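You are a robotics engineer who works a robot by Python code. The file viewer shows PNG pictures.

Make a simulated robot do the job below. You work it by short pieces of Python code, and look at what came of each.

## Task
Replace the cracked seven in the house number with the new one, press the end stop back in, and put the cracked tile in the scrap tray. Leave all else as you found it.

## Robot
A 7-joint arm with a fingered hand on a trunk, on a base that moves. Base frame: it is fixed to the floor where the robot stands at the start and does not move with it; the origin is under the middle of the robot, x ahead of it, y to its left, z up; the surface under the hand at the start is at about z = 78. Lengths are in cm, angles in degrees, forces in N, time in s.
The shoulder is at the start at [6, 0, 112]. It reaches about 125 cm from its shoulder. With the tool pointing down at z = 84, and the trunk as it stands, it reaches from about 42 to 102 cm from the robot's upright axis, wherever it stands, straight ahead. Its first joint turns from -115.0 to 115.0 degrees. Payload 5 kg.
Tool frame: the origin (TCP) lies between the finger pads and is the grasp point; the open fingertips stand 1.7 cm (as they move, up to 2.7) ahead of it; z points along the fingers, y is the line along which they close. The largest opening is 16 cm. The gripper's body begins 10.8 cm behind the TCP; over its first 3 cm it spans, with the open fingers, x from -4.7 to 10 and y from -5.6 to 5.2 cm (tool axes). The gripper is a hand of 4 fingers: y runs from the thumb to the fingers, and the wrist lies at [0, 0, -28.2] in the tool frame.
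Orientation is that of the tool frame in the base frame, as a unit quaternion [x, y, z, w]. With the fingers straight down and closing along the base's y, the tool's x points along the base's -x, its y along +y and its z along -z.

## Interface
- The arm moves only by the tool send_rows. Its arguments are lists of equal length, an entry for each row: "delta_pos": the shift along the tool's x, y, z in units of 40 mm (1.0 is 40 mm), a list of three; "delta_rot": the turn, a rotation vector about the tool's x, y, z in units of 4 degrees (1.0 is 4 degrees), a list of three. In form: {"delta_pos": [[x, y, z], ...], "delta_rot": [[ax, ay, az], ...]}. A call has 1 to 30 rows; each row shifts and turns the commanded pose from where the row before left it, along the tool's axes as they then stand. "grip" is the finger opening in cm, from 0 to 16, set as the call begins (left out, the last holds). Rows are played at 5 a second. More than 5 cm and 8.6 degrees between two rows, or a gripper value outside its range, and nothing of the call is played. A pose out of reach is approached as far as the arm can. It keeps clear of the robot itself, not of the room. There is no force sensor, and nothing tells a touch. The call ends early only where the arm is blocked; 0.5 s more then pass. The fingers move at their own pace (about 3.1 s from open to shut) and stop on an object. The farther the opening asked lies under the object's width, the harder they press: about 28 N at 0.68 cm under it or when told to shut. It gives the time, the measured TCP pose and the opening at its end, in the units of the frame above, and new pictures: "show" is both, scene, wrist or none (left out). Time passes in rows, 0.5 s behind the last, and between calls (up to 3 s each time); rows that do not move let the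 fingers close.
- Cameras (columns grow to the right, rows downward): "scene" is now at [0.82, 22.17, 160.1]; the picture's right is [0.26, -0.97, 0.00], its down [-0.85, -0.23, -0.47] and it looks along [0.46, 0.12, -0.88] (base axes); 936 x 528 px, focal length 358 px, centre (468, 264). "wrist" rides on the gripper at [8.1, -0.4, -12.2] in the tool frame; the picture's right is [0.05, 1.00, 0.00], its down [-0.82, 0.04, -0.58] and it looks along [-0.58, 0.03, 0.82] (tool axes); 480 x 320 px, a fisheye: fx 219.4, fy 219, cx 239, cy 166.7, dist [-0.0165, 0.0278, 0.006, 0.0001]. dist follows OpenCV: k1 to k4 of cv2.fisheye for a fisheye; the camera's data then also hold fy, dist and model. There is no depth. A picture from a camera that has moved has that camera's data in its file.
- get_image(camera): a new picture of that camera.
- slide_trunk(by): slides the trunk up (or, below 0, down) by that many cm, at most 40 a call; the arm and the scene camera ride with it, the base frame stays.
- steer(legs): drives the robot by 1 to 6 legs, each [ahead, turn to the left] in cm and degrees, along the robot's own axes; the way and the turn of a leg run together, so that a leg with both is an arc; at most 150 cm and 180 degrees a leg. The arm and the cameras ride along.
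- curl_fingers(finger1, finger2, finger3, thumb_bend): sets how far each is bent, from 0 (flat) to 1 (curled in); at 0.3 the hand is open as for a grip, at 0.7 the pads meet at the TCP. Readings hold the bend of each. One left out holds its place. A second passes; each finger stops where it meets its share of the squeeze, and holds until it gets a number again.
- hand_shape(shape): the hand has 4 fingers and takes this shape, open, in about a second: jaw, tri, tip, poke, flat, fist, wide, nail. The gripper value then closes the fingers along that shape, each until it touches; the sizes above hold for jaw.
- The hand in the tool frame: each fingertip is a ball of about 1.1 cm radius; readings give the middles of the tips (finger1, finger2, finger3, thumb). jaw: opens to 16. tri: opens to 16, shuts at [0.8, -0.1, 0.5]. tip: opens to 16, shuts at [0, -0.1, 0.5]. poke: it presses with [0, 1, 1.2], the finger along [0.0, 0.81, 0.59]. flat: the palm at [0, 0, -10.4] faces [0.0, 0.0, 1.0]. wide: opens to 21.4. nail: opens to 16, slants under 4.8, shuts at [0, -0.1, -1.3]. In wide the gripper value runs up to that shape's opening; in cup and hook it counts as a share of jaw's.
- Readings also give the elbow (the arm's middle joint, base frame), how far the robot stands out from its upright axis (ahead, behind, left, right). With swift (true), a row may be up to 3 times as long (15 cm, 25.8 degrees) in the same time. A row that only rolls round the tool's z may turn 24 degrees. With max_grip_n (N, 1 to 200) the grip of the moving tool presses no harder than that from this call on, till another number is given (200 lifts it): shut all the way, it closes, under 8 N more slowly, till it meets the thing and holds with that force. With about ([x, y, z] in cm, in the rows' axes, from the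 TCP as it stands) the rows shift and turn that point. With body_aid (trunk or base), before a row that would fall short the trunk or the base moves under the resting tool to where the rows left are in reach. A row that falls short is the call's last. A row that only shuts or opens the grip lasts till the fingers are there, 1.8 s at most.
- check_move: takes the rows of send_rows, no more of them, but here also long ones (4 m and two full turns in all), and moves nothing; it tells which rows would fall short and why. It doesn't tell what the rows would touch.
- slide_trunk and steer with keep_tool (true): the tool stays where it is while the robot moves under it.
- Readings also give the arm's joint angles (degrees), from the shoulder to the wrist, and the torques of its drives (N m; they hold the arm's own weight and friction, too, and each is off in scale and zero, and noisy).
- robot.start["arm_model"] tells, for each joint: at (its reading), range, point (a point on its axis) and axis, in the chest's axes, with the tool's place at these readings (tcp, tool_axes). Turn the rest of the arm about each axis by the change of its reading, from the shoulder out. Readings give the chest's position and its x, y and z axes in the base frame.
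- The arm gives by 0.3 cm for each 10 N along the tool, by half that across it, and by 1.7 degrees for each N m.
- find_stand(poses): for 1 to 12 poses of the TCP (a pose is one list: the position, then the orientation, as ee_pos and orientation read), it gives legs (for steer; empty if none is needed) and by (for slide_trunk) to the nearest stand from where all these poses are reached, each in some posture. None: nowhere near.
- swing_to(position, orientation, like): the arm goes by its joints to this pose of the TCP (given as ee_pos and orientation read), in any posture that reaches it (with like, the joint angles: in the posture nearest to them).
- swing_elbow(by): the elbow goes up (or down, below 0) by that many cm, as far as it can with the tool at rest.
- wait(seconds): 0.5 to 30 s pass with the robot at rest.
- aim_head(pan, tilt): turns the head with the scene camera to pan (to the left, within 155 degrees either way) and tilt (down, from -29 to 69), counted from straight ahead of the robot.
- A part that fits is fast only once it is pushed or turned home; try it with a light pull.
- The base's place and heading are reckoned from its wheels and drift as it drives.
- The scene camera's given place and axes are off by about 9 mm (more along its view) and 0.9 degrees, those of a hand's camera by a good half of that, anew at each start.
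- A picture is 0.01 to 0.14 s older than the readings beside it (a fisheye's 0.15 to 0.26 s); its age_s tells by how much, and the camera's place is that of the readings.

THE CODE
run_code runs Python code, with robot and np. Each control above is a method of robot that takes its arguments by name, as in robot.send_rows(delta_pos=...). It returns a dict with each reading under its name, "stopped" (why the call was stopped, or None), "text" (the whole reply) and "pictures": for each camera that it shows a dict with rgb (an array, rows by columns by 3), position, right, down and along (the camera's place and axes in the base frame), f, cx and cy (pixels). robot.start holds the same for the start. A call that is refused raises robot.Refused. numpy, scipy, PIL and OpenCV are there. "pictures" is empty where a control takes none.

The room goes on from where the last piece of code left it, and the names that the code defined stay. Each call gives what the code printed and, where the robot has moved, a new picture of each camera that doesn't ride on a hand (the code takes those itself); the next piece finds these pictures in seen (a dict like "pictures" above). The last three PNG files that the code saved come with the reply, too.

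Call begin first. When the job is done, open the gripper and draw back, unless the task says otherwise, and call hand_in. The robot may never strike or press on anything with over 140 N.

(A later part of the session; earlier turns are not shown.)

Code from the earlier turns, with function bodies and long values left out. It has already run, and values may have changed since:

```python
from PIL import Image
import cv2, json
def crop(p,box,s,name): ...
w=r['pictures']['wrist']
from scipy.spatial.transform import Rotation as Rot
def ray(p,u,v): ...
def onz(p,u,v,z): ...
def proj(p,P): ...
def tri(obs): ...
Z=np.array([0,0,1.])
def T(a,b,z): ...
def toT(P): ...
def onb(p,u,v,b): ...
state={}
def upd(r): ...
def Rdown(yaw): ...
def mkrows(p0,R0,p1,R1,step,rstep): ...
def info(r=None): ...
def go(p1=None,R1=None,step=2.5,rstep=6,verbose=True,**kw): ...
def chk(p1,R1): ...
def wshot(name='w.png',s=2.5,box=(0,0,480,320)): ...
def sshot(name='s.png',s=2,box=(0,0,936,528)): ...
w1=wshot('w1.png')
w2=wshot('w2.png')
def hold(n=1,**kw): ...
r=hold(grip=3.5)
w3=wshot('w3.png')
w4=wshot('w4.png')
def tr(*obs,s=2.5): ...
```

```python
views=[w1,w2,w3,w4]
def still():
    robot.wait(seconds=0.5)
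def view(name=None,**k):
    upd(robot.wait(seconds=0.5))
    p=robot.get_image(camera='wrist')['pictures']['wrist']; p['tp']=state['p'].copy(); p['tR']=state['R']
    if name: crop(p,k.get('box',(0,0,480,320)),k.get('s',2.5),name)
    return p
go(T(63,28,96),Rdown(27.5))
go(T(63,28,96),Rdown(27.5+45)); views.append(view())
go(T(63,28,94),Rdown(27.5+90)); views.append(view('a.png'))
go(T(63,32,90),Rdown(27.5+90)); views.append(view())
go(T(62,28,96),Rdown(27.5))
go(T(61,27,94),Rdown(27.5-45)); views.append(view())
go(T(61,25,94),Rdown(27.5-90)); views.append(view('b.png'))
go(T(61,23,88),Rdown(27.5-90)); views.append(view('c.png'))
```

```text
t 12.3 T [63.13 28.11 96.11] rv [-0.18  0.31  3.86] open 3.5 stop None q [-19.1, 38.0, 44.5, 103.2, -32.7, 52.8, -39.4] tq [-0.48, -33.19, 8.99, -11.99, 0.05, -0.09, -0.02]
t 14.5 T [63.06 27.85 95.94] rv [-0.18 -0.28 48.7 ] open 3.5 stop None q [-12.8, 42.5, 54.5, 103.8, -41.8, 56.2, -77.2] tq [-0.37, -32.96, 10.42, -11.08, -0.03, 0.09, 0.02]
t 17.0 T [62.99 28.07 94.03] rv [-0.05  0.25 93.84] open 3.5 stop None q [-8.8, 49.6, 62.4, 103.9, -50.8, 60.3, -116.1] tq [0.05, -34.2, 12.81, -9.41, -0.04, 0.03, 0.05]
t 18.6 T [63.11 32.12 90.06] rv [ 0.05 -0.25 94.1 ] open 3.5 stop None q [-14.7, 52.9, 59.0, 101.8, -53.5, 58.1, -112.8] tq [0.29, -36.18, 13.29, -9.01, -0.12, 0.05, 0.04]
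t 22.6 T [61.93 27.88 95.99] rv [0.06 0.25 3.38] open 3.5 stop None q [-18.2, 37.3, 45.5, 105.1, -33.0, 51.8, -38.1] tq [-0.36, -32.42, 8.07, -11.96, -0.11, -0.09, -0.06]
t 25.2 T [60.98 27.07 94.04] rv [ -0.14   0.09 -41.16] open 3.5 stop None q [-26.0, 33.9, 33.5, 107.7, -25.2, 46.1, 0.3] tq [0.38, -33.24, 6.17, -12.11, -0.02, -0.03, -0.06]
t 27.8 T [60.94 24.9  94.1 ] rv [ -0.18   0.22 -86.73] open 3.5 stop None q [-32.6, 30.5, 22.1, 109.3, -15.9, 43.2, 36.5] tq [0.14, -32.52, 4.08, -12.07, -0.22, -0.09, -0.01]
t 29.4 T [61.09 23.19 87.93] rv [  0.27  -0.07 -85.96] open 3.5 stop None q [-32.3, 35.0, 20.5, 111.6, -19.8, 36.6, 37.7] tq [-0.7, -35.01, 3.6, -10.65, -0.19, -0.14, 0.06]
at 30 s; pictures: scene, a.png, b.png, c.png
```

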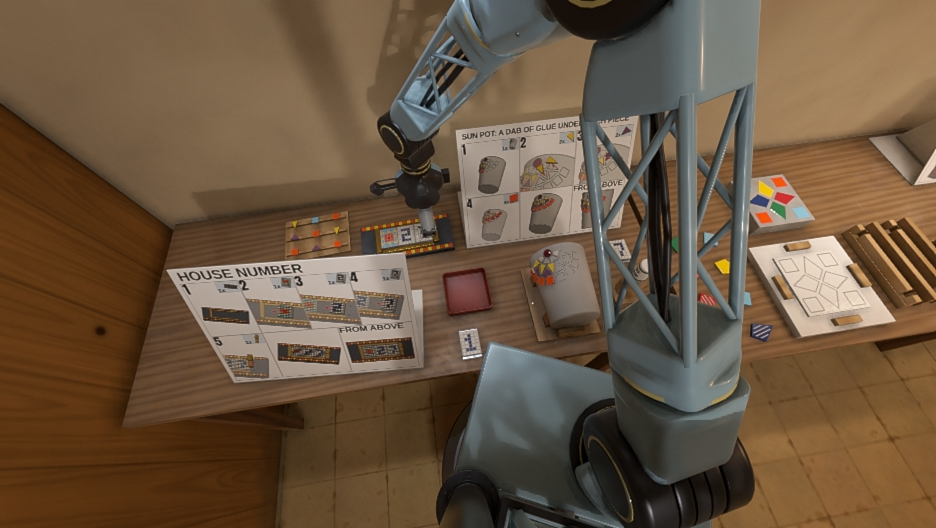

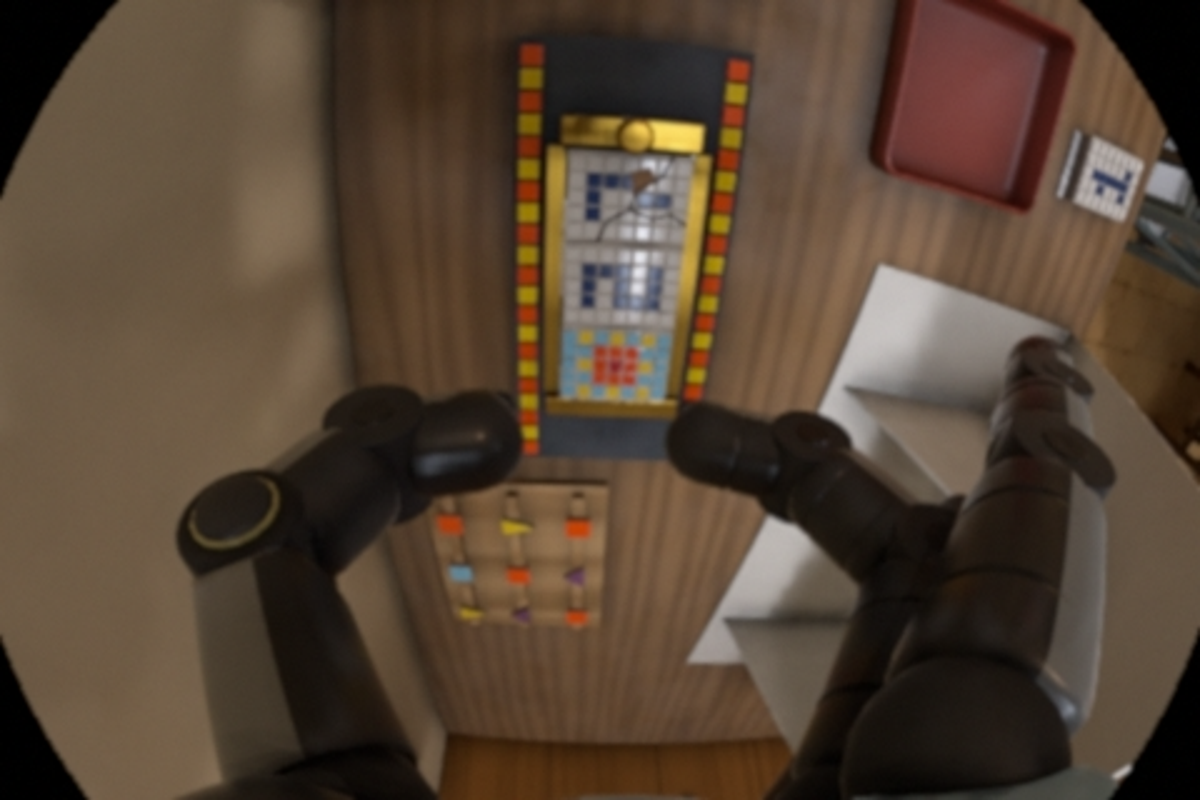

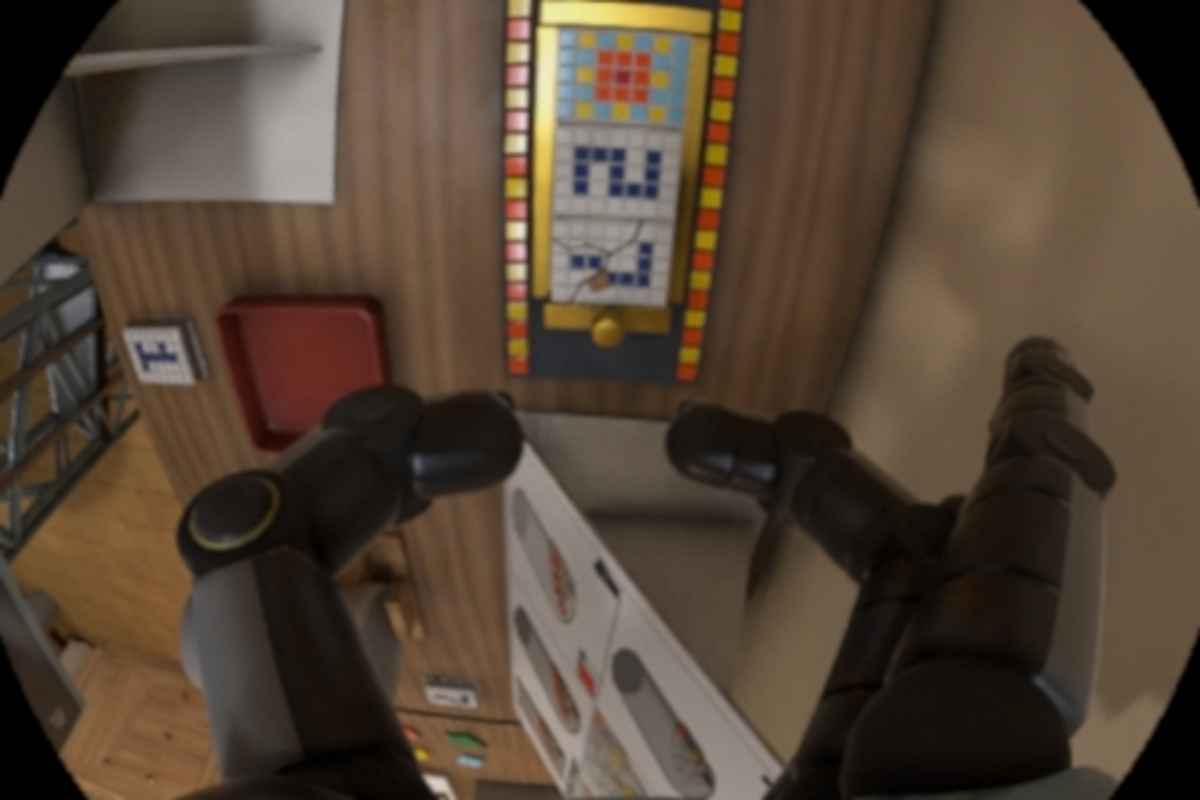

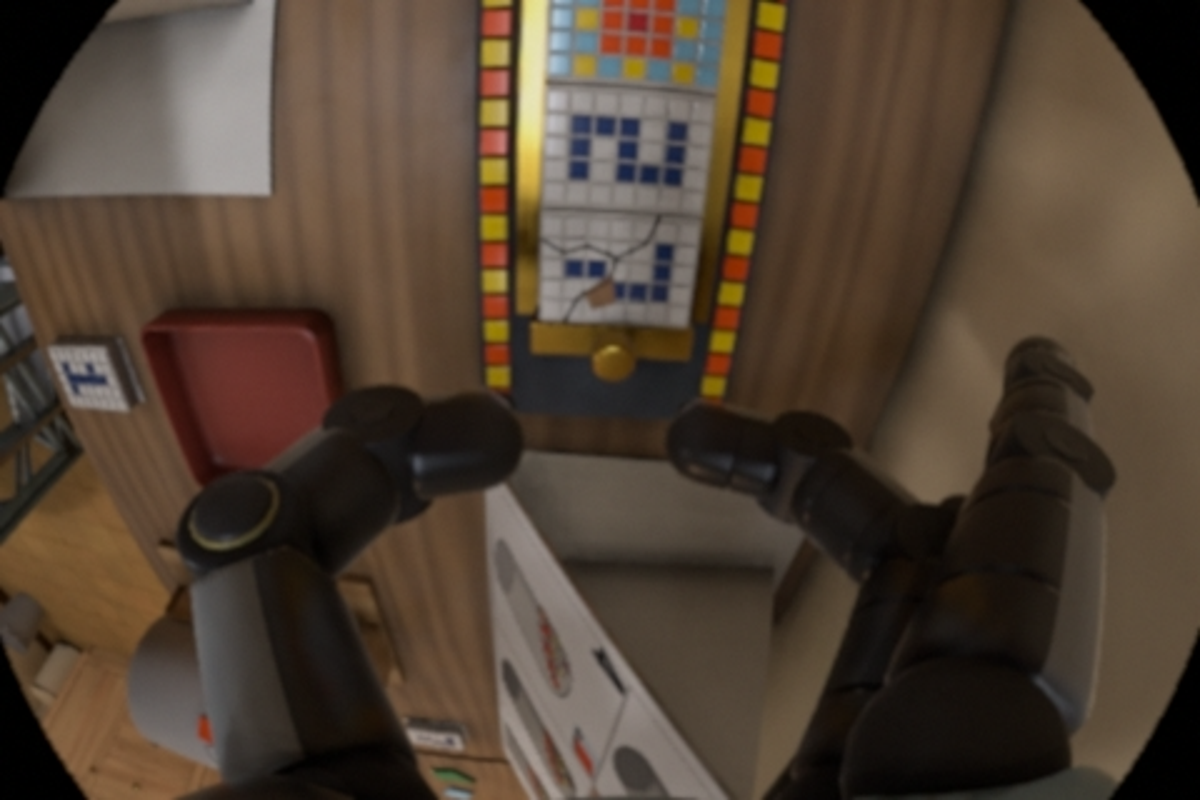

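```python
from scipy.optimize import least_squares
from scipy import ndimage as ndi
def camfix(p,d):
    M=np.stack([p['right'],p['down'],p['along']],1)
    U,_,Vt=np.linalg.svd(M); M=U@Vt
    M2=M@Rot.from_rotvec(d[3:6]).as_matrix()
    q=dict(p); q['position']=p['position']+M@d[:3]; q['right'],q['down'],q['along']=M2.T
    return q
def blobs(p,kind):
    im=p['rgb'].astype(float); R_,G_,B_=im[...,0],im[...,1],im[...,2]
    if kind=='r': s=(R_-G_*1.0)/(R_+G_+B_+30); m=s>0.24
    elif kind=='y': s=(G_-B_)/(R_+G_+B_+30); m=(s>0.24)&(G_>0.74*R_)
    lab,n=ndi.label(m); out=[]
    for i in range(1,n+1):
        mm=lab==i; a=mm.sum()
        if 8<a<220:
            yy,xx=np.nonzero(mm); out.append((xx.mean(),yy.mean(),a))
    return np.array(out).reshape(-1,3)
def sqpts(x):
    cx,cy,cz,yaw,pit,sep=x
    a=np.array([np.cos(yaw),np.sin(yaw),0]); b=np.array([-np.sin(yaw),np.cos(yaw),0])
    return np.array([[cx,cy,cz]+a*sep/2*r+b*pit*(i-10) for r in(-1,1) for i in range(21)])
c0=T(61.95,29.0,79.3); x=np.array([*c0,np.radians(27.5),1.11,9.5]); d=np.zeros(6)
bl=[{k:blobs(p,k) for k in 'ry'} for p in views]
def match(tol):
    obs=[]; P=sqpts(x)
    for vi,p in enumerate(views):
        uv=proj(camfix(p,d),P)
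        for j in range(42):
            b_=bl[vi]['r' if (j%21)%2==0 else 'y']
            if len(b_)==0 or not(6<uv[j,1]<314): continue
            e=np.linalg.norm(b_[:,:2]-uv[j],axis=1); k=e.argmin()
            if e[k]<tol: obs.append((vi,j,*b_[k,:2]))
    return np.array(obs)
for tol in (7,4,2,1.5):
    obs=match(tol)
    def res(v):
        P=sqpts(v[:6]); out=[]
        for vi,p in enumerate(views):
            o=obs[obs[:,0]==vi]
            if len(o): out.append((proj(camfix(p,v[6:]),P[o[:,1].astype(int)])-o[:,2:]).ravel())
        return np.concatenate(out)
    s=least_squares(res,np.r_[x,d],loss='soft_l1',f_scale=0.5); x,d=s.x[:6],s.x[6:]
    print(tol,len(obs),np.sqrt(np.mean(s.fun**2)),toT(x[:3]),np.degrees(x[3]),x[4:],d[:3],np.degrees(d[3:]))
for vi,p in enumerate(views):
    o=obs[obs[:,0]==vi]; e=proj(camfix(p,d),sqpts(x)[o[:,1].astype(int)])-o[:,2:]
    print(vi,len(o),e.mean(0),e.std(0))
```

```text
7 316 0.47549648917932585 [61.55 29.28 77.59] 26.81233134192342 [1.1  9.37] [ 0.11 -1.36  1.6 ] [ 0.32 -0.01  0.76]
4 356 0.5338659295303119 [61.53 29.32 79.51] 26.723538690286038 [1.11 9.41] [ 0.13 -0.26 -0.04] [ 0.3  -0.03  0.82]
2 352 0.5037899432683004 [61.53 29.32 79.79] 26.737491644086173 [1.11 9.41] [ 0.13 -0.08 -0.28] [ 0.31 -0.01  0.8 ]
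1.5 349 0.4928089909886083 [61.53 29.32 79.75] 26.731525596964854 [1.11 9.41] [ 0.13 -0.1  -0.26] [ 0.31 -0.02  0.81]
0 37 [-0.03  0.04] [0.16 0.34]
1 42 [-0.06  0.09] [0.17 0.24]
2 42 [ 0.15 -0.13] [0.27 0.4 ]
3 42 [-0.24  0.1 ] [0.31 0.35]
4 29 [-0.66 -0.16] [0.3 0.3]
5 38 [0.12 0.82] [0.34 0.22]
6 35 [ 0.12 -0.43] [0.44 0.38]
7 42 [ 0.54 -0.22] [0.28 0.23]
8 21 [-0.77 -0.36] [0.36 0.23]
9 21 [0.41 0.76] [0.6  0.45]
at 30 s; pictures: none, as the robot has not moved
```

```python
PY=26.73
PA=np.array([np.cos(np.radians(PY)),np.sin(np.radians(PY)),0]); PB=np.array([-PA[1],PA[0],0])
def lean(R,toB=0,toA=0):  # top of the hand goes toward +B / +A by deg
    return Rot.from_rotvec(np.radians(-toB*PA+toA*PB))*R
go(T(61,26,92),Rdown(PY-90))
go(T(61,27,88),lean(Rdown(PY-90),30)); views.append(view('a.png'))
go(T(62,29,96),Rdown(PY-90))
go(T(62,29,96),Rdown(PY))
go(T(63,29,96),Rdown(PY+90))
go(T(63,24,88),lean(Rdown(PY+90),30)); views.append(view('b.png'))
go(T(63,32,92),lean(Rdown(PY+90),0))
go(T(63,38,90),lean(Rdown(PY+90),-20)); views.append(view('c.png'))
```

```text
t 30.8 T [60.89 25.97 91.95] rv [ -0.15   0.1  -87.14] open 3.5 stop None q [-33.8, 32.6, 21.8, 109.0, -17.3, 41.7, 38.9] tq [0.45, -34.35, 4.15, -12.09, -0.06, 0.03, -0.04]
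t 33.0 T [61.15 26.78 87.89] rv [-11.31 -31.25 -85.26] open 3.5 stop None q [-56.1, 43.7, 8.3, 97.2, -33.5, 63.3, 58.4] tq [-0.08, -39.88, 1.02, -10.93, -0.7, 0.74, 0.1]
t 35.3 T [61.97 29.12 96.06] rv [  0.15  -0.1  -86.98] open 3.5 stop None q [-36.6, 31.3, 21.3, 104.3, -15.0, 47.1, 38.5] tq [-0.02, -33.49, 3.92, -12.98, -0.09, -0.01, -0.04]
t 38.9 T [61.99 29.07 96.04] rv [-0.16  0.2   3.02] open 3.5 stop None q [-20.9, 37.0, 43.2, 104.2, -31.6, 51.8, -38.2] tq [-0.3, -32.95, 7.74, -12.15, -0.1, -0.12, 0.05]
t 42.3 T [62.9  28.87 96.01] rv [-0.03  0.13 93.37] open 3.5 stop None q [-9.4, 47.9, 62.7, 102.9, -48.7, 61.3, -116.5] tq [-0.77, -33.62, 12.53, -10.37, 0.06, 0.15, 0.07]
t 43.8 T [63.22 23.95 88.08] rv [-31.52  11.17  89.86] open 3.5 stop None q [-28.3, 53.0, 45.2, 97.5, -58.5, 78.7, -107.1] tq [0.82, -38.42, 9.86, -9.64, -0.32, 1.01, -0.15]
t 45.7 T [62.81 32.01 91.9 ] rv [-0.45 -0.36 93.17] open 3.5 stop None q [-14.6, 51.0, 59.3, 102.0, -51.9, 58.8, -112.6] tq [1.23, -34.83, 12.65, -9.43, 0.01, 0.09, -0.03]
t 47.0 T [63.03 37.97 90.16] rv [21.35 -7.07 91.65] open 3.5 stop None q [-8.0, 58.1, 65.0, 103.9, -50.7, 43.1, -115.8] tq [0.69, -35.04, 15.27, -7.9, 0.1, -0.55, -0.01]
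at 47 s; pictures: scene, a.png, b.png, c.png
```

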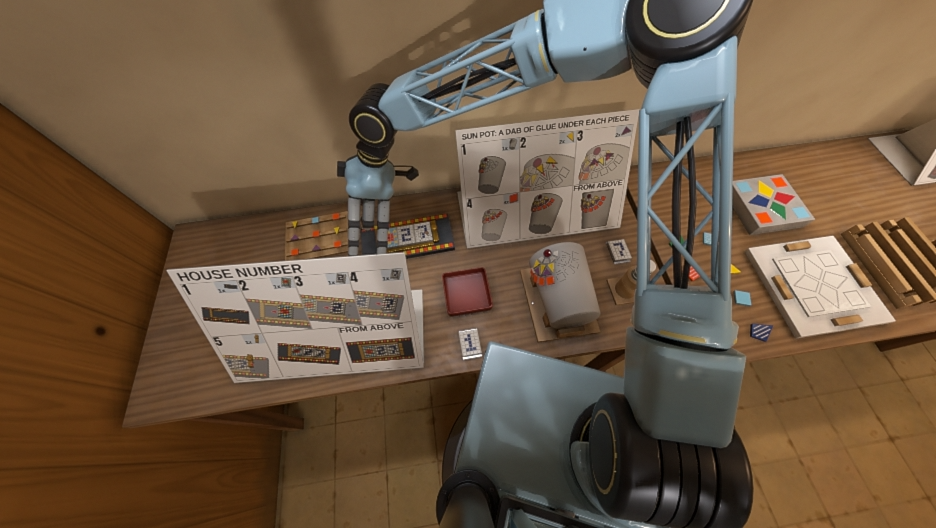

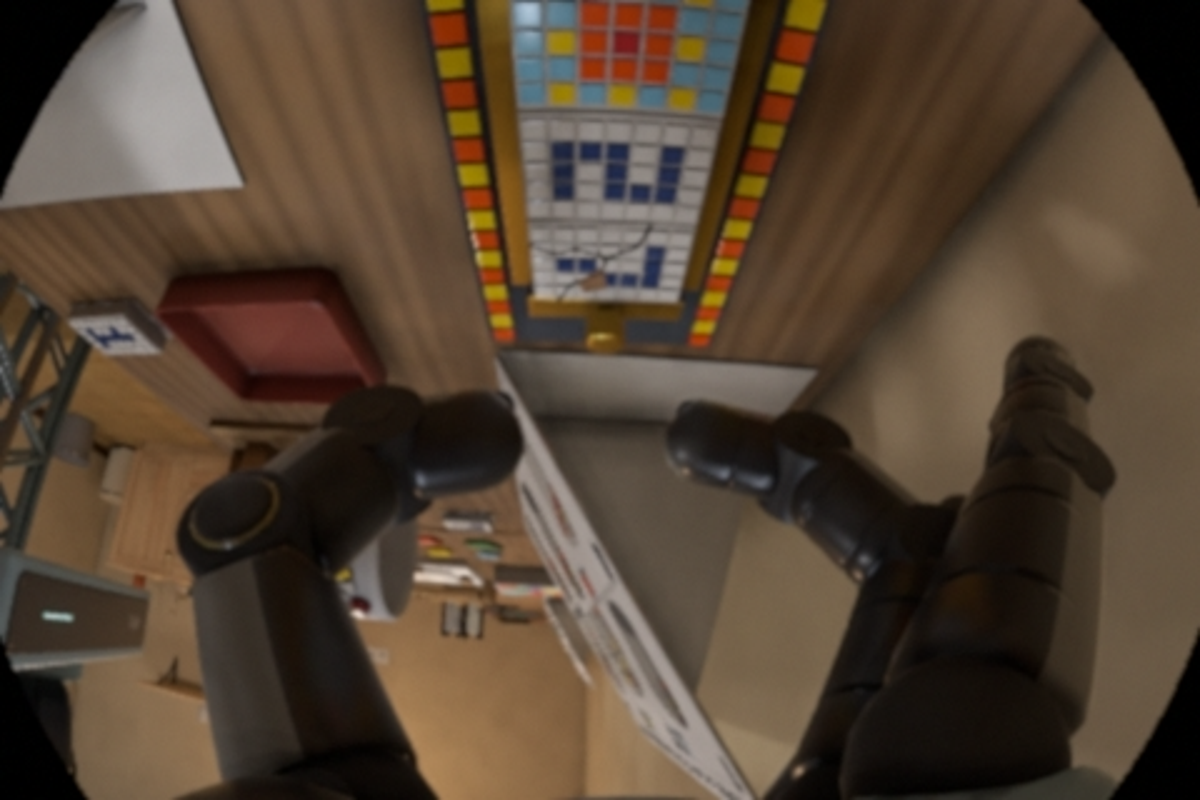

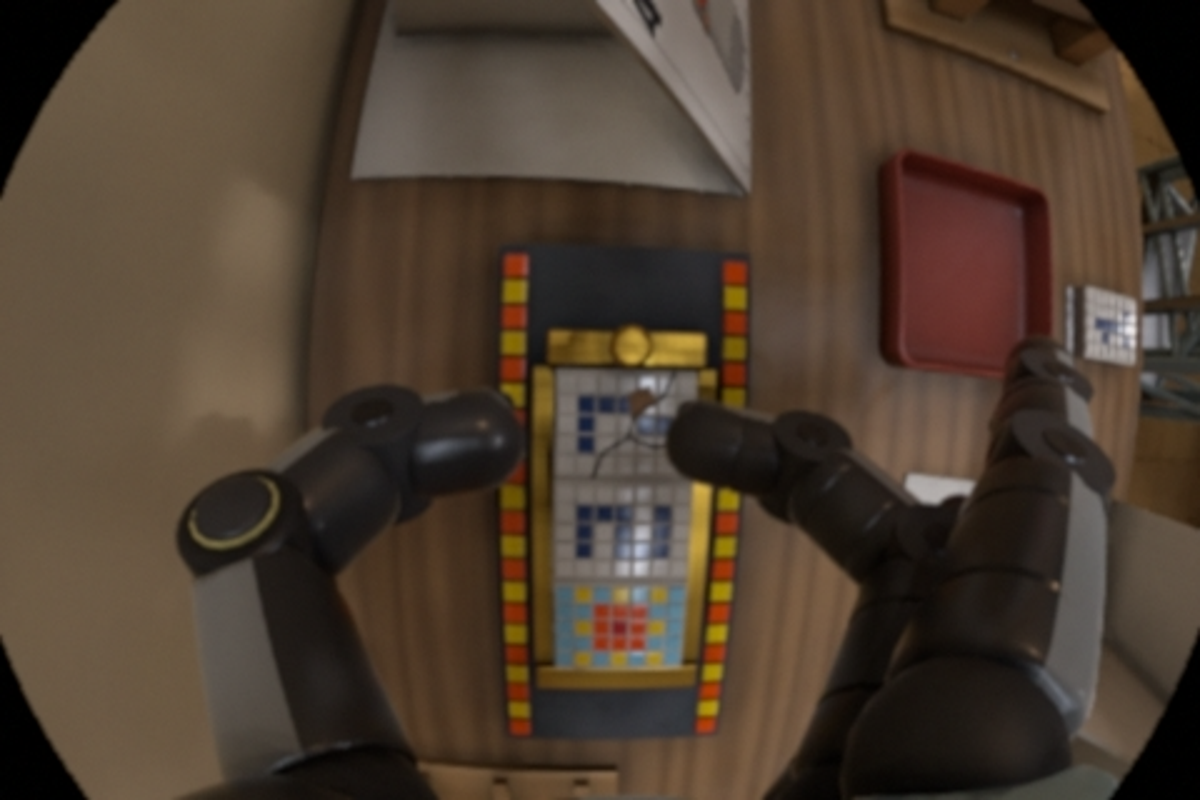

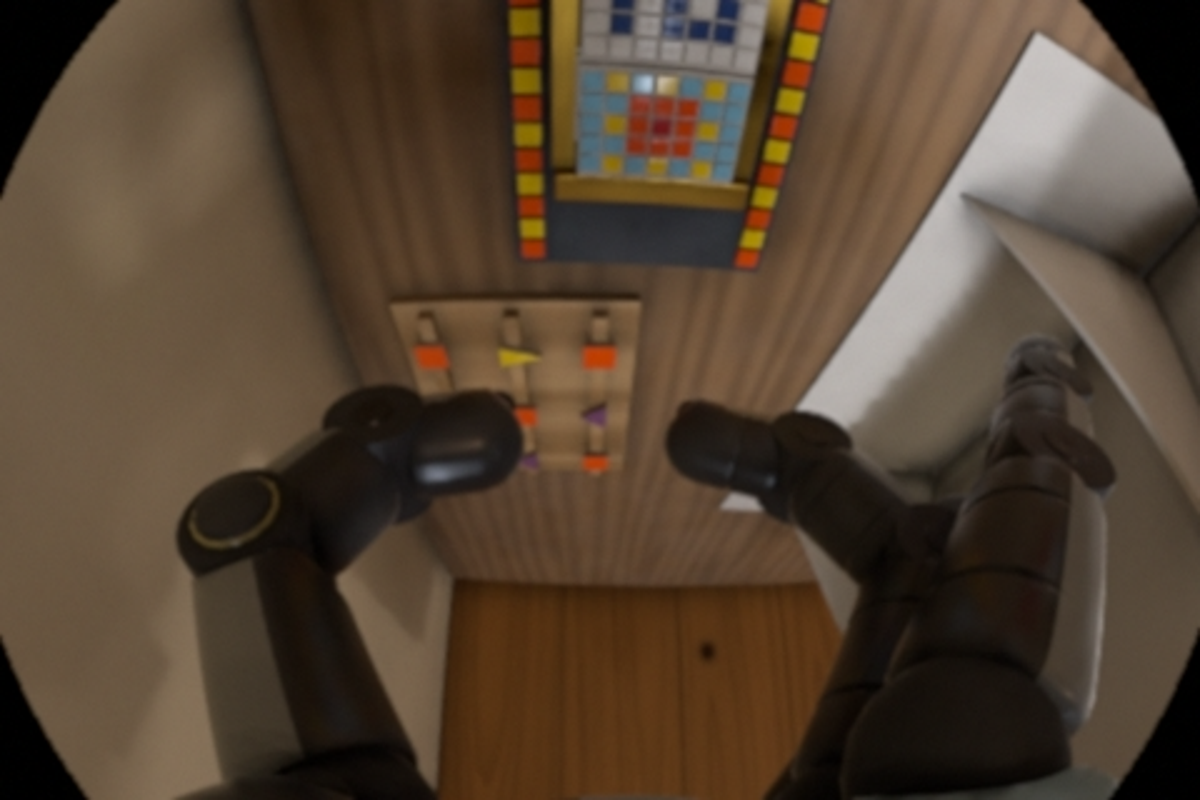

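```python
bl=[{k:blobs(p,k) for k in 'ry'} for p in views]
for tol in (5,3,2.5,2.5):
    obs=match(tol)
    s=least_squares(res,np.r_[x,d],loss='soft_l1',f_scale=0.7); x,d=s.x[:6],s.x[6:]
    print(tol,len(obs),np.sqrt(np.mean(s.fun**2)),toT(x[:3]),np.degrees(x[3]),x[4:],d[:3],np.degrees(d[3:]))
for vi,p in enumerate(views):
    o=obs[obs[:,0]==vi]; e=proj(camfix(p,d),sqpts(x)[o[:,1].astype(int)])-o[:,2:]
    print(vi,len(o),e.mean(0),e.std(0))
DC=d.copy(); X0=x.copy()
PY=np.degrees(x[3]); PA=np.array([np.cos(x[3]),np.sin(x[3]),0]); PB=np.array([-PA[1],PA[0],0]); PC=np.array([x[0],x[1],0])
def Pl(a,b,z): return PC+a*PA+b*PB+z*Z
def toP(P): P=np.asarray(P)-PC; return np.array([P@PA,P@PB,P[2]])
def fixplate(p,tol=3):
    # per-view camera refinement on the border squares
    q=camfix(p,DC); P=sqpts(X0); b2={k:blobs(p,k) for k in 'ry'}; dd=np.zeros(6)
    for t in (tol+1,2):
        uv=proj(camfix(q,dd),P); J=[];U=[]
        for j in range(42):
            b_=b2['r' if (j%21)%2==0 else 'y']
            if len(b_)==0 or not(6<uv[j,1]<314): continue
            e=np.linalg.norm(b_[:,:2]-uv[j],axis=1); k=e.argmin()
            if e[k]<t: J.append(j);U.append(b_[k,:2])
        U=np.array(U)
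        s=least_squares(lambda v:np.r_[(proj(camfix(q,v),P[J])-U).ravel(),v[:3]/0.1,v[3:]/0.006],dd,loss='soft_l1',f_scale=0.5); dd=s.x
    q2=camfix(q,dd); q2['n']=len(J); q2['dd']=dd
    return q2
V=[fixplate(p) for p in views]
for v in V: print(v['n'],v['dd'][:3],np.degrees(v['dd'][3:]))
def zoom(p,P,half,s=10):
    u,v=proj(p,P); u0,v0=int(round(u-half)),int(round(v-half*0.75))
    im=Image.fromarray(p['rgb']).crop((u0,v0,u0+2*half,v0+int(1.5*half))); im=im.resize((im.width*s,im.height*s),Image.BICUBIC)
    return im,(u0,v0,s)
def sheet(ims,name,cols=2):
    w_,h_=ims[0].size; S=Image.new('RGB',(w_*cols,h_*((len(ims)+cols-1)//cols)))
    for i,im in enumerate(ims): S.paste(im,((i%cols)*w_,(i//cols)*h_))
    S.save(name)
zs=[zoom(V[i],Pl(0,-7.7,81),44,8) for i in (3,9,10,11,4,7)]
print([z[1] for z in zs])
sheet([z[0] for z in zs[:4]],'a.png'); sheet([z[0] for z in zs[4:]],'b.png')
```

```text
5 447 0.5930078164805572 [61.52 29.31 79.85] 27.081480720133783 [1.1  9.31] [ 0.12 -0.21 -0.03] [0.22 0.2  0.52]
3 443 0.5489918402479421 [61.52 29.31 79.84] 27.08420536420072 [1.1  9.32] [ 0.12 -0.21 -0.04] [0.21 0.2  0.51]
2.5 442 0.5414697615154336 [61.52 29.31 79.84] 27.085236761546813 [1.1  9.31] [ 0.12 -0.21 -0.04] [0.21 0.2  0.51]
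2.5 442 0.5414697535661847 [61.52 29.31 79.84] 27.08523679169025 [1.1  9.31] [ 0.12 -0.21 -0.04] [0.21 0.2  0.51]
0 37 [0.01 0.13] [0.15 0.32]
1 42 [-0.03  0.02] [0.23 0.23]
2 42 [ 0.2  -0.08] [0.28 0.39]
3 42 [-0.11  0.61] [0.47 0.39]
4 30 [-0.81 -0.2 ] [0.33 0.45]
5 38 [-0.1   1.07] [0.34 0.22]
6 35 [ 0.2  -0.31] [0.4  0.33]
7 42 [ 0.27 -0.15] [0.22 0.21]
8 24 [-0.88 -0.5 ] [0.58 0.47]
9 23 [0.44 0.73] [0.52 0.46]
10 30 [-0.31 -0.35] [0.47 0.18]
11 36 [ 0.32 -0.49] [0.44 0.29]
12 21 [ 0.13 -0.04] [0.24 0.13]
37 [ 0.   -0.    0.01] [-0.06  0.05 -0.13]
42 [ 0.01 -0.02  0.05] [-0.   -0.   -0.02]
42 [-0.01  0.02 -0.16] [-0.06  0.02 -0.  ]
42 [-0.04  0.05 -0.15] [-0.11 -0.06  0.17]
30 [-0.02 -0.01 -0.01] [ 0.01 -0.16 -0.09]
38 [-0.01  0.04  0.06] [-0.18  0.03 -0.09]
35 [-0.   -0.01  0.03] [0.08 0.06 0.02]
42 [ 0.01 -0.02  0.06] [0.03 0.06 0.02]
22 [-0.05 -0.02  0.04] [ 0.08 -0.12 -0.09]
24 [ 0.02 -0.01  0.14] [-0.08  0.07  0.13]
30 [-0.03 -0.01 -0.03] [ 0.02  0.02 -0.02]
36 [ 0.02 -0.02  0.04] [0.09 0.04 0.08]
21 [-0.    0.01 -0.03] [-0.    0.03  0.01]
[(170, 82, 8), (200, 106, 8), (198, 93, 8), (207, 104, 8), (167, 22, 8), (164, 101, 8)]
at 47 s; pictures: a.png, b.png
```

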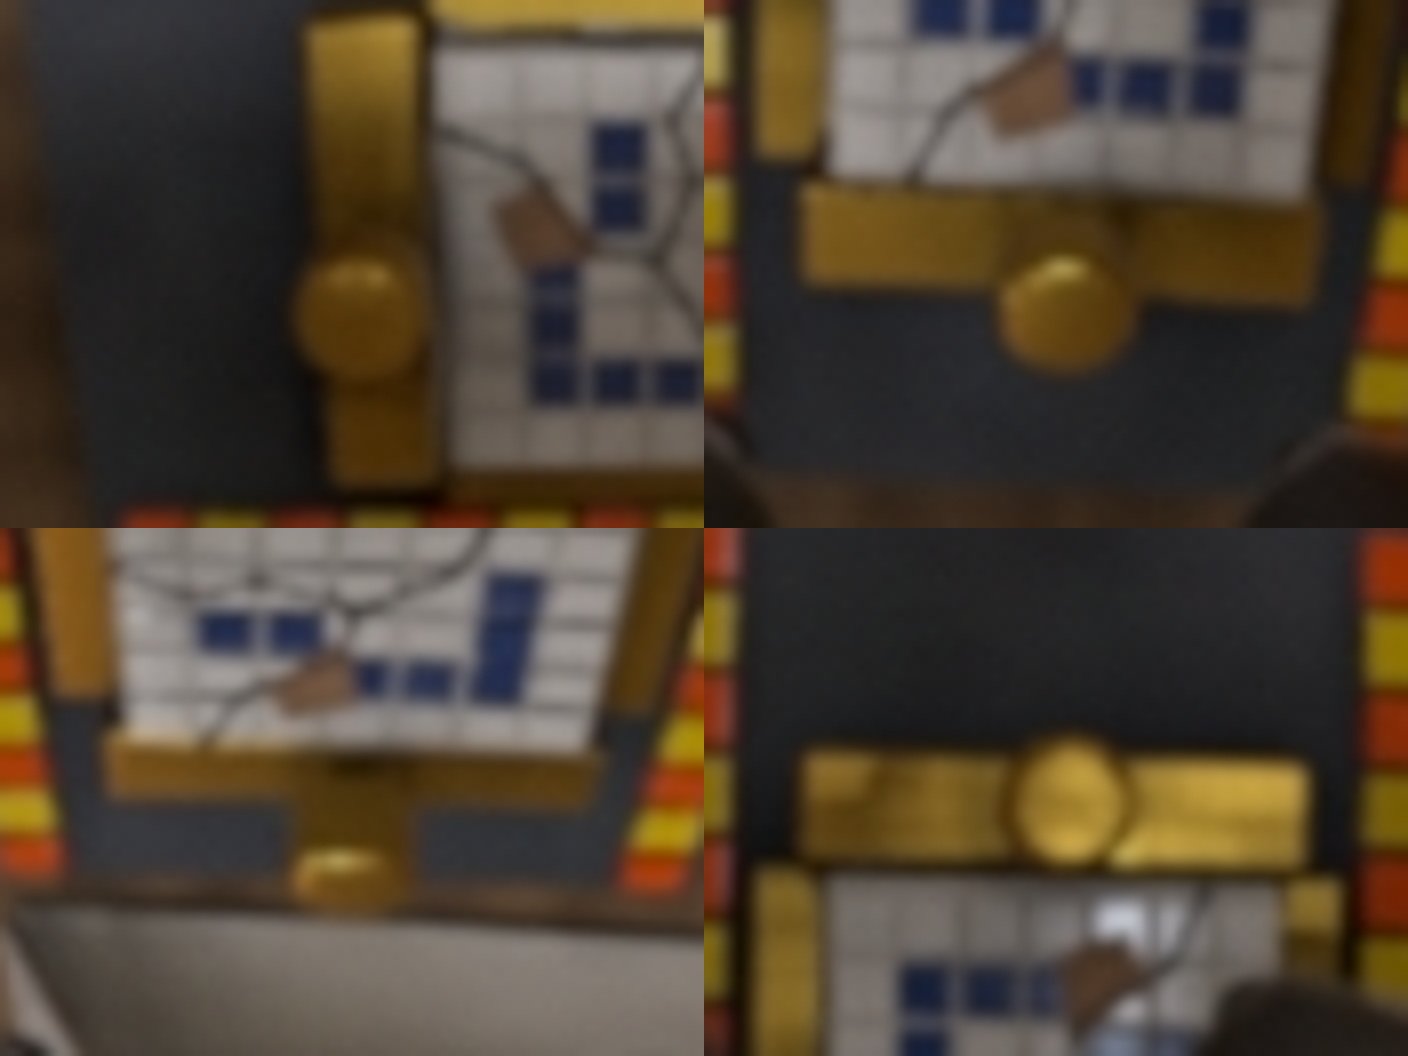

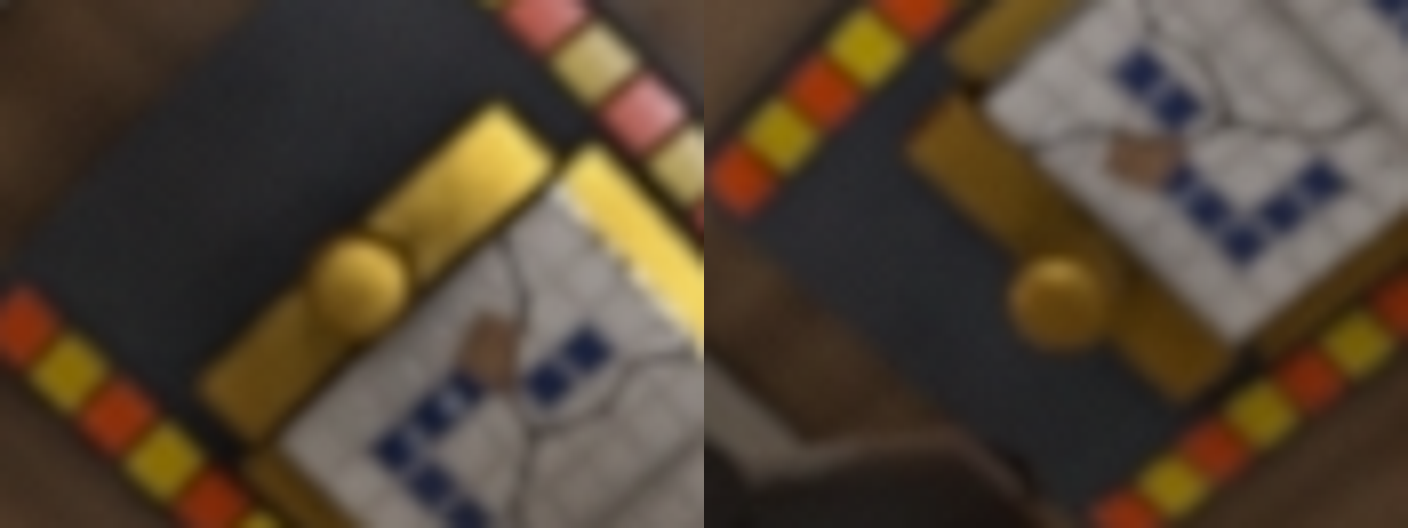

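```python
ids=(3,9,10,11,4,7)
def zp(k,X,Y):
    u0,v0,s=zs[k][1]; X%=704; Y%=528
    return (V[ids[k]],u0+X/s-.5,v0+Y/s-.5)
def tp(*o):
    X,e=tri(o); return toP(X),e
print('knob top',tp(zp(0,360,318),zp(1,1067,316),zp(2,352,882),zp(3,1071,800),zp(4,358,286),zp(5,1058,303)))
print('bar near-right corner',tp(zp(0,305,22),zp(1,803,284),zp(2,108,798),zp(3,1310,764),zp(4,497,99),zp(5,905,152)))
print('bar far-right corner',tp(zp(0,328,487),zp(1,1312,305),zp(2,592,808),zp(3,803,750),zp(4,196,385),zp(5,1183,403)))
print('bar near-left corner',tp(zp(0,417,14),zp(3,1309,868),zp(4,556,160),zp(1,802,183)))
print('tile near-right corner',tp(zp(0,433,44),zp(1,826,180),zp(2,122,735),zp(3,1282,878),zp(4,553,190),zp(5,984,106)))
print('tile far-right corner',tp(zp(0,448,470),zp(1,1312,203),zp(2,590,753),zp(3,826,873),zp(4,280,437),zp(5,1232,346)))
print('rail near outer end',tp(zp(1,757,157),zp(2,55,697),zp(3,1341,880),zp(4,590,144),zp(5,945,50)))
print('rail far outer end',tp(zp(3,754,868),zp(2,646,713),zp(1,1364,186),zp(4,243,462)))
print('blue corner sq',tp(zp(0,555,383),zp(1,1214,92),zp(2,497,683),zp(3,925,989),zp(4,396,452),zp(5,1243,243)))
# rectified top view
def rect(p,z,a0,a1,b0,b1,ppc=40,frame=None):
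    f=frame or Pl
    aa=a1-(np.arange(int((a1-a0)*ppc))+.5)/ppc; bb=b1-(np.arange(int((b1-b0)*ppc))+.5)/ppc
    o=f(0,0,z); ea=f(1,0,z)-o; eb=f(0,1,z)-o
    P=o+aa[:,None,None]*ea+bb[None,:,None]*eb
    uv=proj(p,P).astype(np.float32)
    im=cv2.remap(p['rgb'],uv[...,0],uv[...,1],cv2.INTER_CUBIC)
    im=np.ascontiguousarray(im)
    for b in range(int(np.ceil(b0)),int(b1)+1):
        X=int((b1-b)*ppc); cv2.line(im,(X,0),(X,8),(0,255,0),1); cv2.putText(im,str(b),(X-8,22),0,0.4,(0,255,0),1)
    for a in range(int(np.ceil(a0)),int(a1)+1):
        Y=int((a1-a)*ppc); cv2.line(im,(0,Y),(8,Y),(0,255,0),1); cv2.putText(im,str(a),(10,Y+4),0,0.4,(0,255,0),1)
    return Image.fromarray(im)
sheet([rect(V[11],81.2,-6,6,-16,13,45),rect(V[3],81.2,-6,6,-16,13,45)],'a.png',1)
```

```text
knob top (array([-0.03, -7.52, 82.46]), [0.04, 0.05, 0.01, 0.03, 0.03, 0.03])
bar near-right corner (array([-3.21, -8.17, 80.79]), [0.03, 0.06, 0.04, 0.04, 0.08, 0.07])
bar far-right corner (array([ 3.2 , -8.2 , 80.68]), [0.11, 0.04, 0.01, 0.04, 0.06, 0.05])
bar near-left corner (array([-3.24, -6.86, 80.65]), [0.05, 0.05, 0.07, 0.07])
tile near-right corner (array([-2.89, -6.65, 80.9 ]), [0.02, 0.04, 0.06, 0.07, 0.06, 0.07])
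tile far-right corner (array([ 2.87, -6.64, 80.94]), [0.02, 0.11, 0.04, 0.04, 0.12, 0.04])
rail near outer end (array([-3.82, -6.72, 80.2 ]), [0.04, 0.05, 0.01, 0.03, 0.05])
rail far outer end (array([ 3.74, -6.72, 80.15]), [0.05, 0.04, 0.04, 0.06])
blue corner sq (array([ 1.59, -5.23, 81.05]), [0.0, 0.02, 0.02, 0.02, 0.02, 0.02])
at 47 s; pictures: a.png
```

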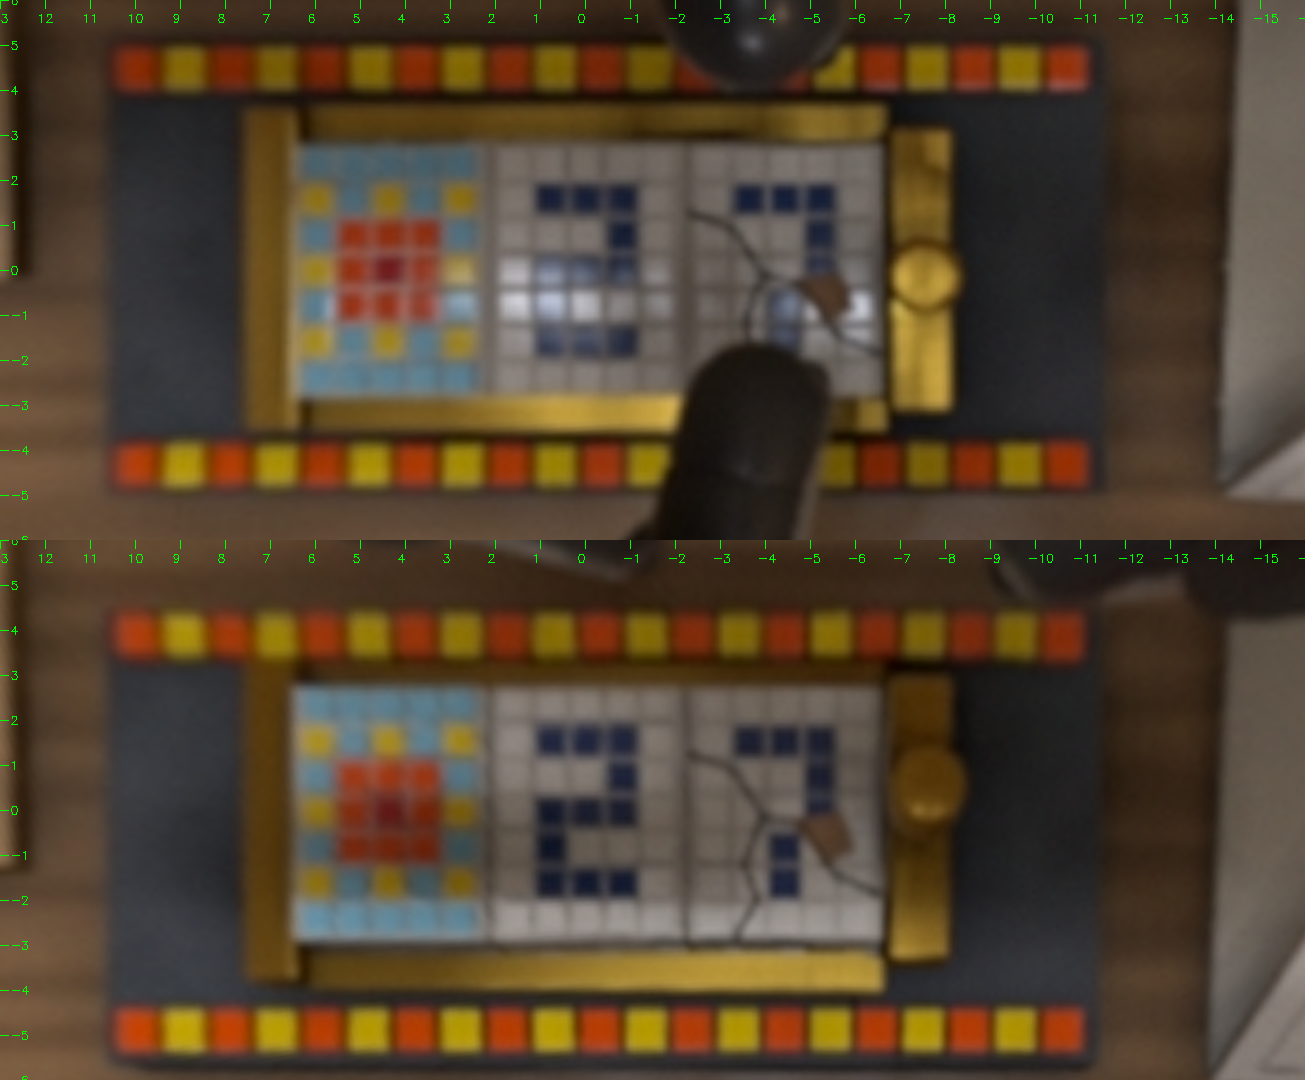

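```python
def info(r=None):
    r=r or state['r']
    print('t',r['time_s'],'P',toP(r['ee_pos']),'rv',np.degrees((Rdown(PY-90).inv()*state['R']).as_rotvec()),'open',r['opening'],'stop',r['stopped'],'q',r['joint angles'],'tq',r['joint torques'])
def tips(r=None):
    r=r or state['r']
    return np.array([toP(np.array(r['ee_pos'])+Rot.from_quat(r['orientation']).apply(t)) for t in r['fingertips']])
R0=Rdown(PY-90)
go(T(63,30,97),Rdown(PY+90))
go(T(62,29,97),Rdown(PY))
go(Pl(0,-3,95),R0)
upd(robot.hand_shape(shape='tip'))
for g in (9,7.5,5.8,4.4,3,1.5,0.5,3.0):
    hold(grip=g); r=hold(2); print(g,r['opening'],r['bend'],r['fingertips'])
p=view('a.png')
```

```text
t 48.9 P [ 1.52  0.47 96.86] rv [  -0.4     0.03 -179.89] open 3.5 stop None q [-9.8, 48.3, 63.8, 102.1, -49.0, 62.2, -115.7] tq [-0.83, -35.44, 13.26, -10.03, -0.08, 0.15, 0.04]
t 52.3 P [ 0.36 -0.13 97.05] rv [  0.15  -0.24 -89.87] open 3.5 stop None q [-20.3, 36.5, 44.4, 104.0, -31.8, 52.8, -37.9] tq [0.34, -33.12, 8.32, -11.99, -0.16, -0.06, -0.06]
t 55.8 P [ 0.1  -3.18 94.97] rv [ 0.02  0.26 -0.4 ] open 3.5 stop None q [-33.2, 31.0, 22.6, 107.0, -16.0, 45.1, 36.8] tq [-0.33, -33.68, 3.77, -12.43, -0.09, -0.05, -0.01]
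9 9.13 [0.01, 0.48, 0.01, 0.47] [[2.98, 12.47, -1.49], [0.04, 5.54, 0.63], [-3.01, 12.52, -1.48], [0.02, -5.84, 0.41]]
7.5 7.42 [0.02, 0.51, 0.02, 0.52] [[2.99, 12.41, -1.49], [0.01, 4.83, 0.72], [-2.97, 12.35, -1.49], [0.02, -4.98, 0.48]]
5.8 5.69 [0.02, 0.56, 0.02, 0.56] [[2.94, 12.33, -1.28], [-0.06, 3.86, 0.78], [-3.06, 12.18, -1.32], [-0.06, -4.17, 0.38]]
4.4 4.35 [0.01, 0.59, 0.01, 0.59] [[2.91, 12.48, -1.52], [-0.02, 3.15, 0.63], [-3.02, 12.44, -1.48], [-0.01, -3.57, 0.44]]
3 3.14 [0.02, 0.63, 0.02, 0.62] [[2.95, 12.45, -1.5], [0.03, 2.56, 0.63], [-2.93, 12.43, -1.46], [0.04, -2.82, 0.41]]
1.5 1.47 [0.02, 0.66, 0.02, 0.66] [[3.01, 12.3, -1.28], [0.04, 1.76, 0.56], [-3.06, 12.28, -1.3], [0.0, -2.01, 0.42]]
0.5 0.52 [0.01, 0.69, 0.02, 0.69] [[2.97, 12.47, -1.55], [0.02, 1.25, 0.58], [-3.03, 12.39, -1.55], [-0.04, -1.51, 0.44]]
3.0 3.05 [0.01, 0.63, 0.02, 0.62] [[2.97, 12.47, -1.55], [0.0, 2.64, 0.54], [-3.03, 12.39, -1.55], [-0.01, -2.8, 0.36]]
at 73 s; pictures: scene, a.png
```

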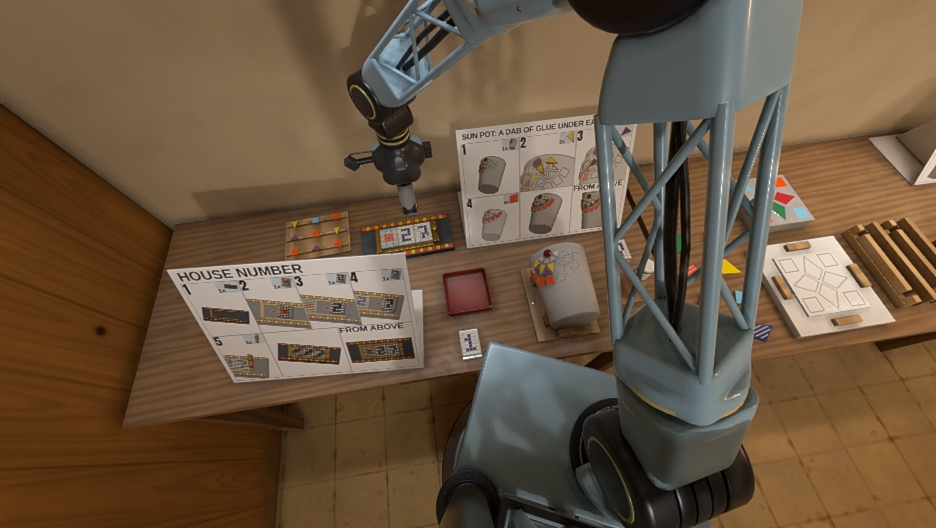

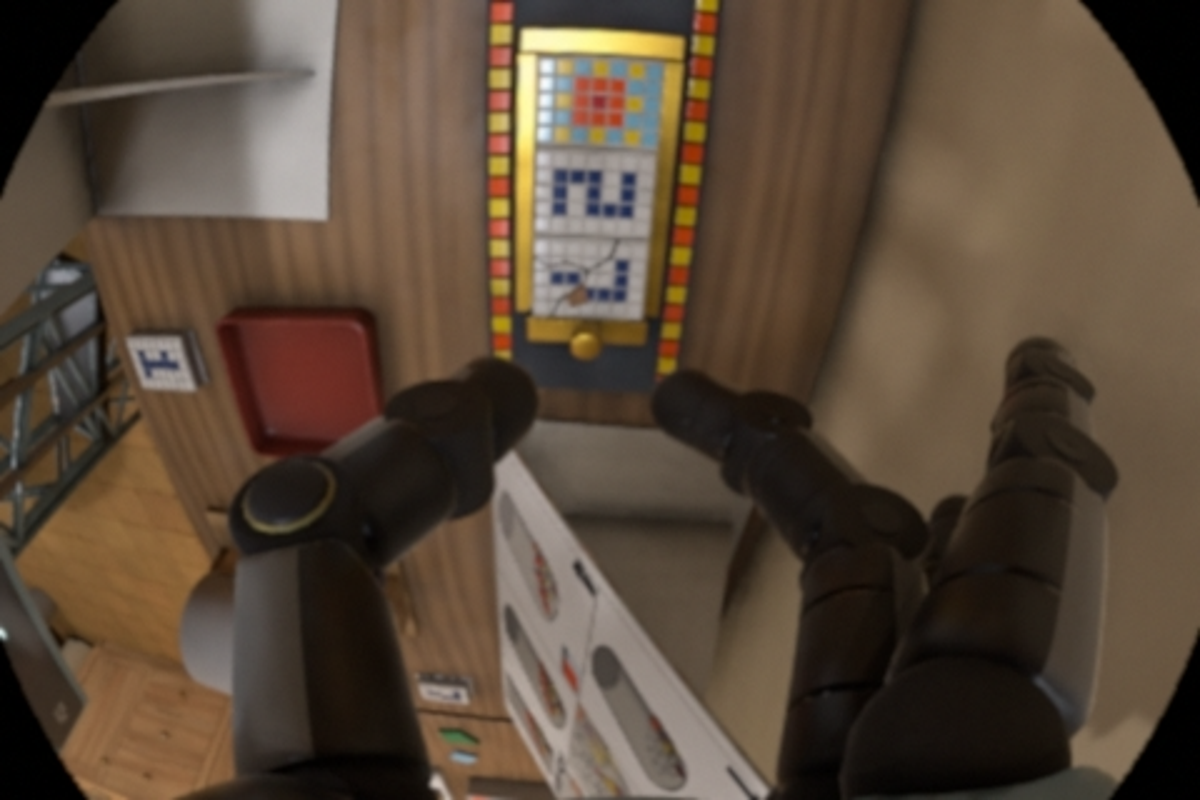

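```python
def gof(p1,R1=None,n=2,tol=0.05,**kw):
    R1=state['R'] if R1 is None else R1
    go(p1,R1,verbose=False,**kw)
    for i in range(n):
        if np.linalg.norm(state['p']-p1)<tol and np.degrees((state['R'].inv()*R1).magnitude())<0.25: break
        go(p1,R1,verbose=False)
    info()
def sphere_outline(p,C,r):
    v=C-p['position']; D=np.linalg.norm(v); n=v/D
    e1=np.cross(n,[0.3,0.5,0.8]); e1/=np.linalg.norm(e1); e2=np.cross(n,e1)
    t=np.linspace(0,2*np.pi,60)[:,None]; rr=r*np.sqrt(1-(r/D)**2)
    return proj(p,C-n*r*r/D+rr*(np.cos(t)*e1+np.sin(t)*e2))
def overlay(p,box,s,polys,name=None,gain=1.0):
    im=np.array(Image.fromarray(p['rgb']).crop(box).resize((int((box[2]-box[0])*s),int((box[3]-box[1])*s)),Image.BICUBIC))
    if gain!=1: im=(255*(im/255.)**(1/gain)).astype(np.uint8)
    for uv in polys:
        q=((np.asarray(uv)-box[:2]+.5)*s*16).astype(np.int32)
        cv2.polylines(im,[q],True,(0,255,0),1,cv2.LINE_AA,4)
    I=Image.fromarray(im)
    if name: I.save(name)
    return I
def circ(c,r,n=40): 
    t=np.linspace(0,2*np.pi,n)[:,None]; return c+r*(np.cos(t)*PA+np.sin(t)*PB)
gof(Pl(0,-7.52,86),R0)
p=view(); q=camfix(p,DC); q2=fixplate(p); print(q2['n'],q2['dd'][:3],np.degrees(q2['dd'][3:]))
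ft=[state['p']+state['R'].apply(t) for t in state['r']['fingertips']]
overlay(q,(170,70,310,200),8,[sphere_outline(q,ft[1],1.1),sphere_outline(q,ft[3],1.3),proj(q,circ(Pl(0,-7.52,82.35),0.75))],'a.png',1.5)
print(tips())
```

```text
t 75.6 P [ 0.12 -7.48 85.97] rv [ 0.22  0.14 -0.4 ] open 3.09 stop None q [-32.0, 37.0, 18.9, 110.9, -19.3, 35.4, 35.8] tq [-0.12, -35.32, 3.51, -10.45, -0.17, -0.1, 0.03]
23 [-0.07 -0.01  0.06] [-0.03 -0.19 -0.03]
[[ 12.58  -4.45  87.47]
 [  2.77  -7.49  85.41]
 [ 12.54 -10.45  87.46]
 [ -2.67  -7.53  85.61]]
at 76 s; pictures: scene, a.png
```

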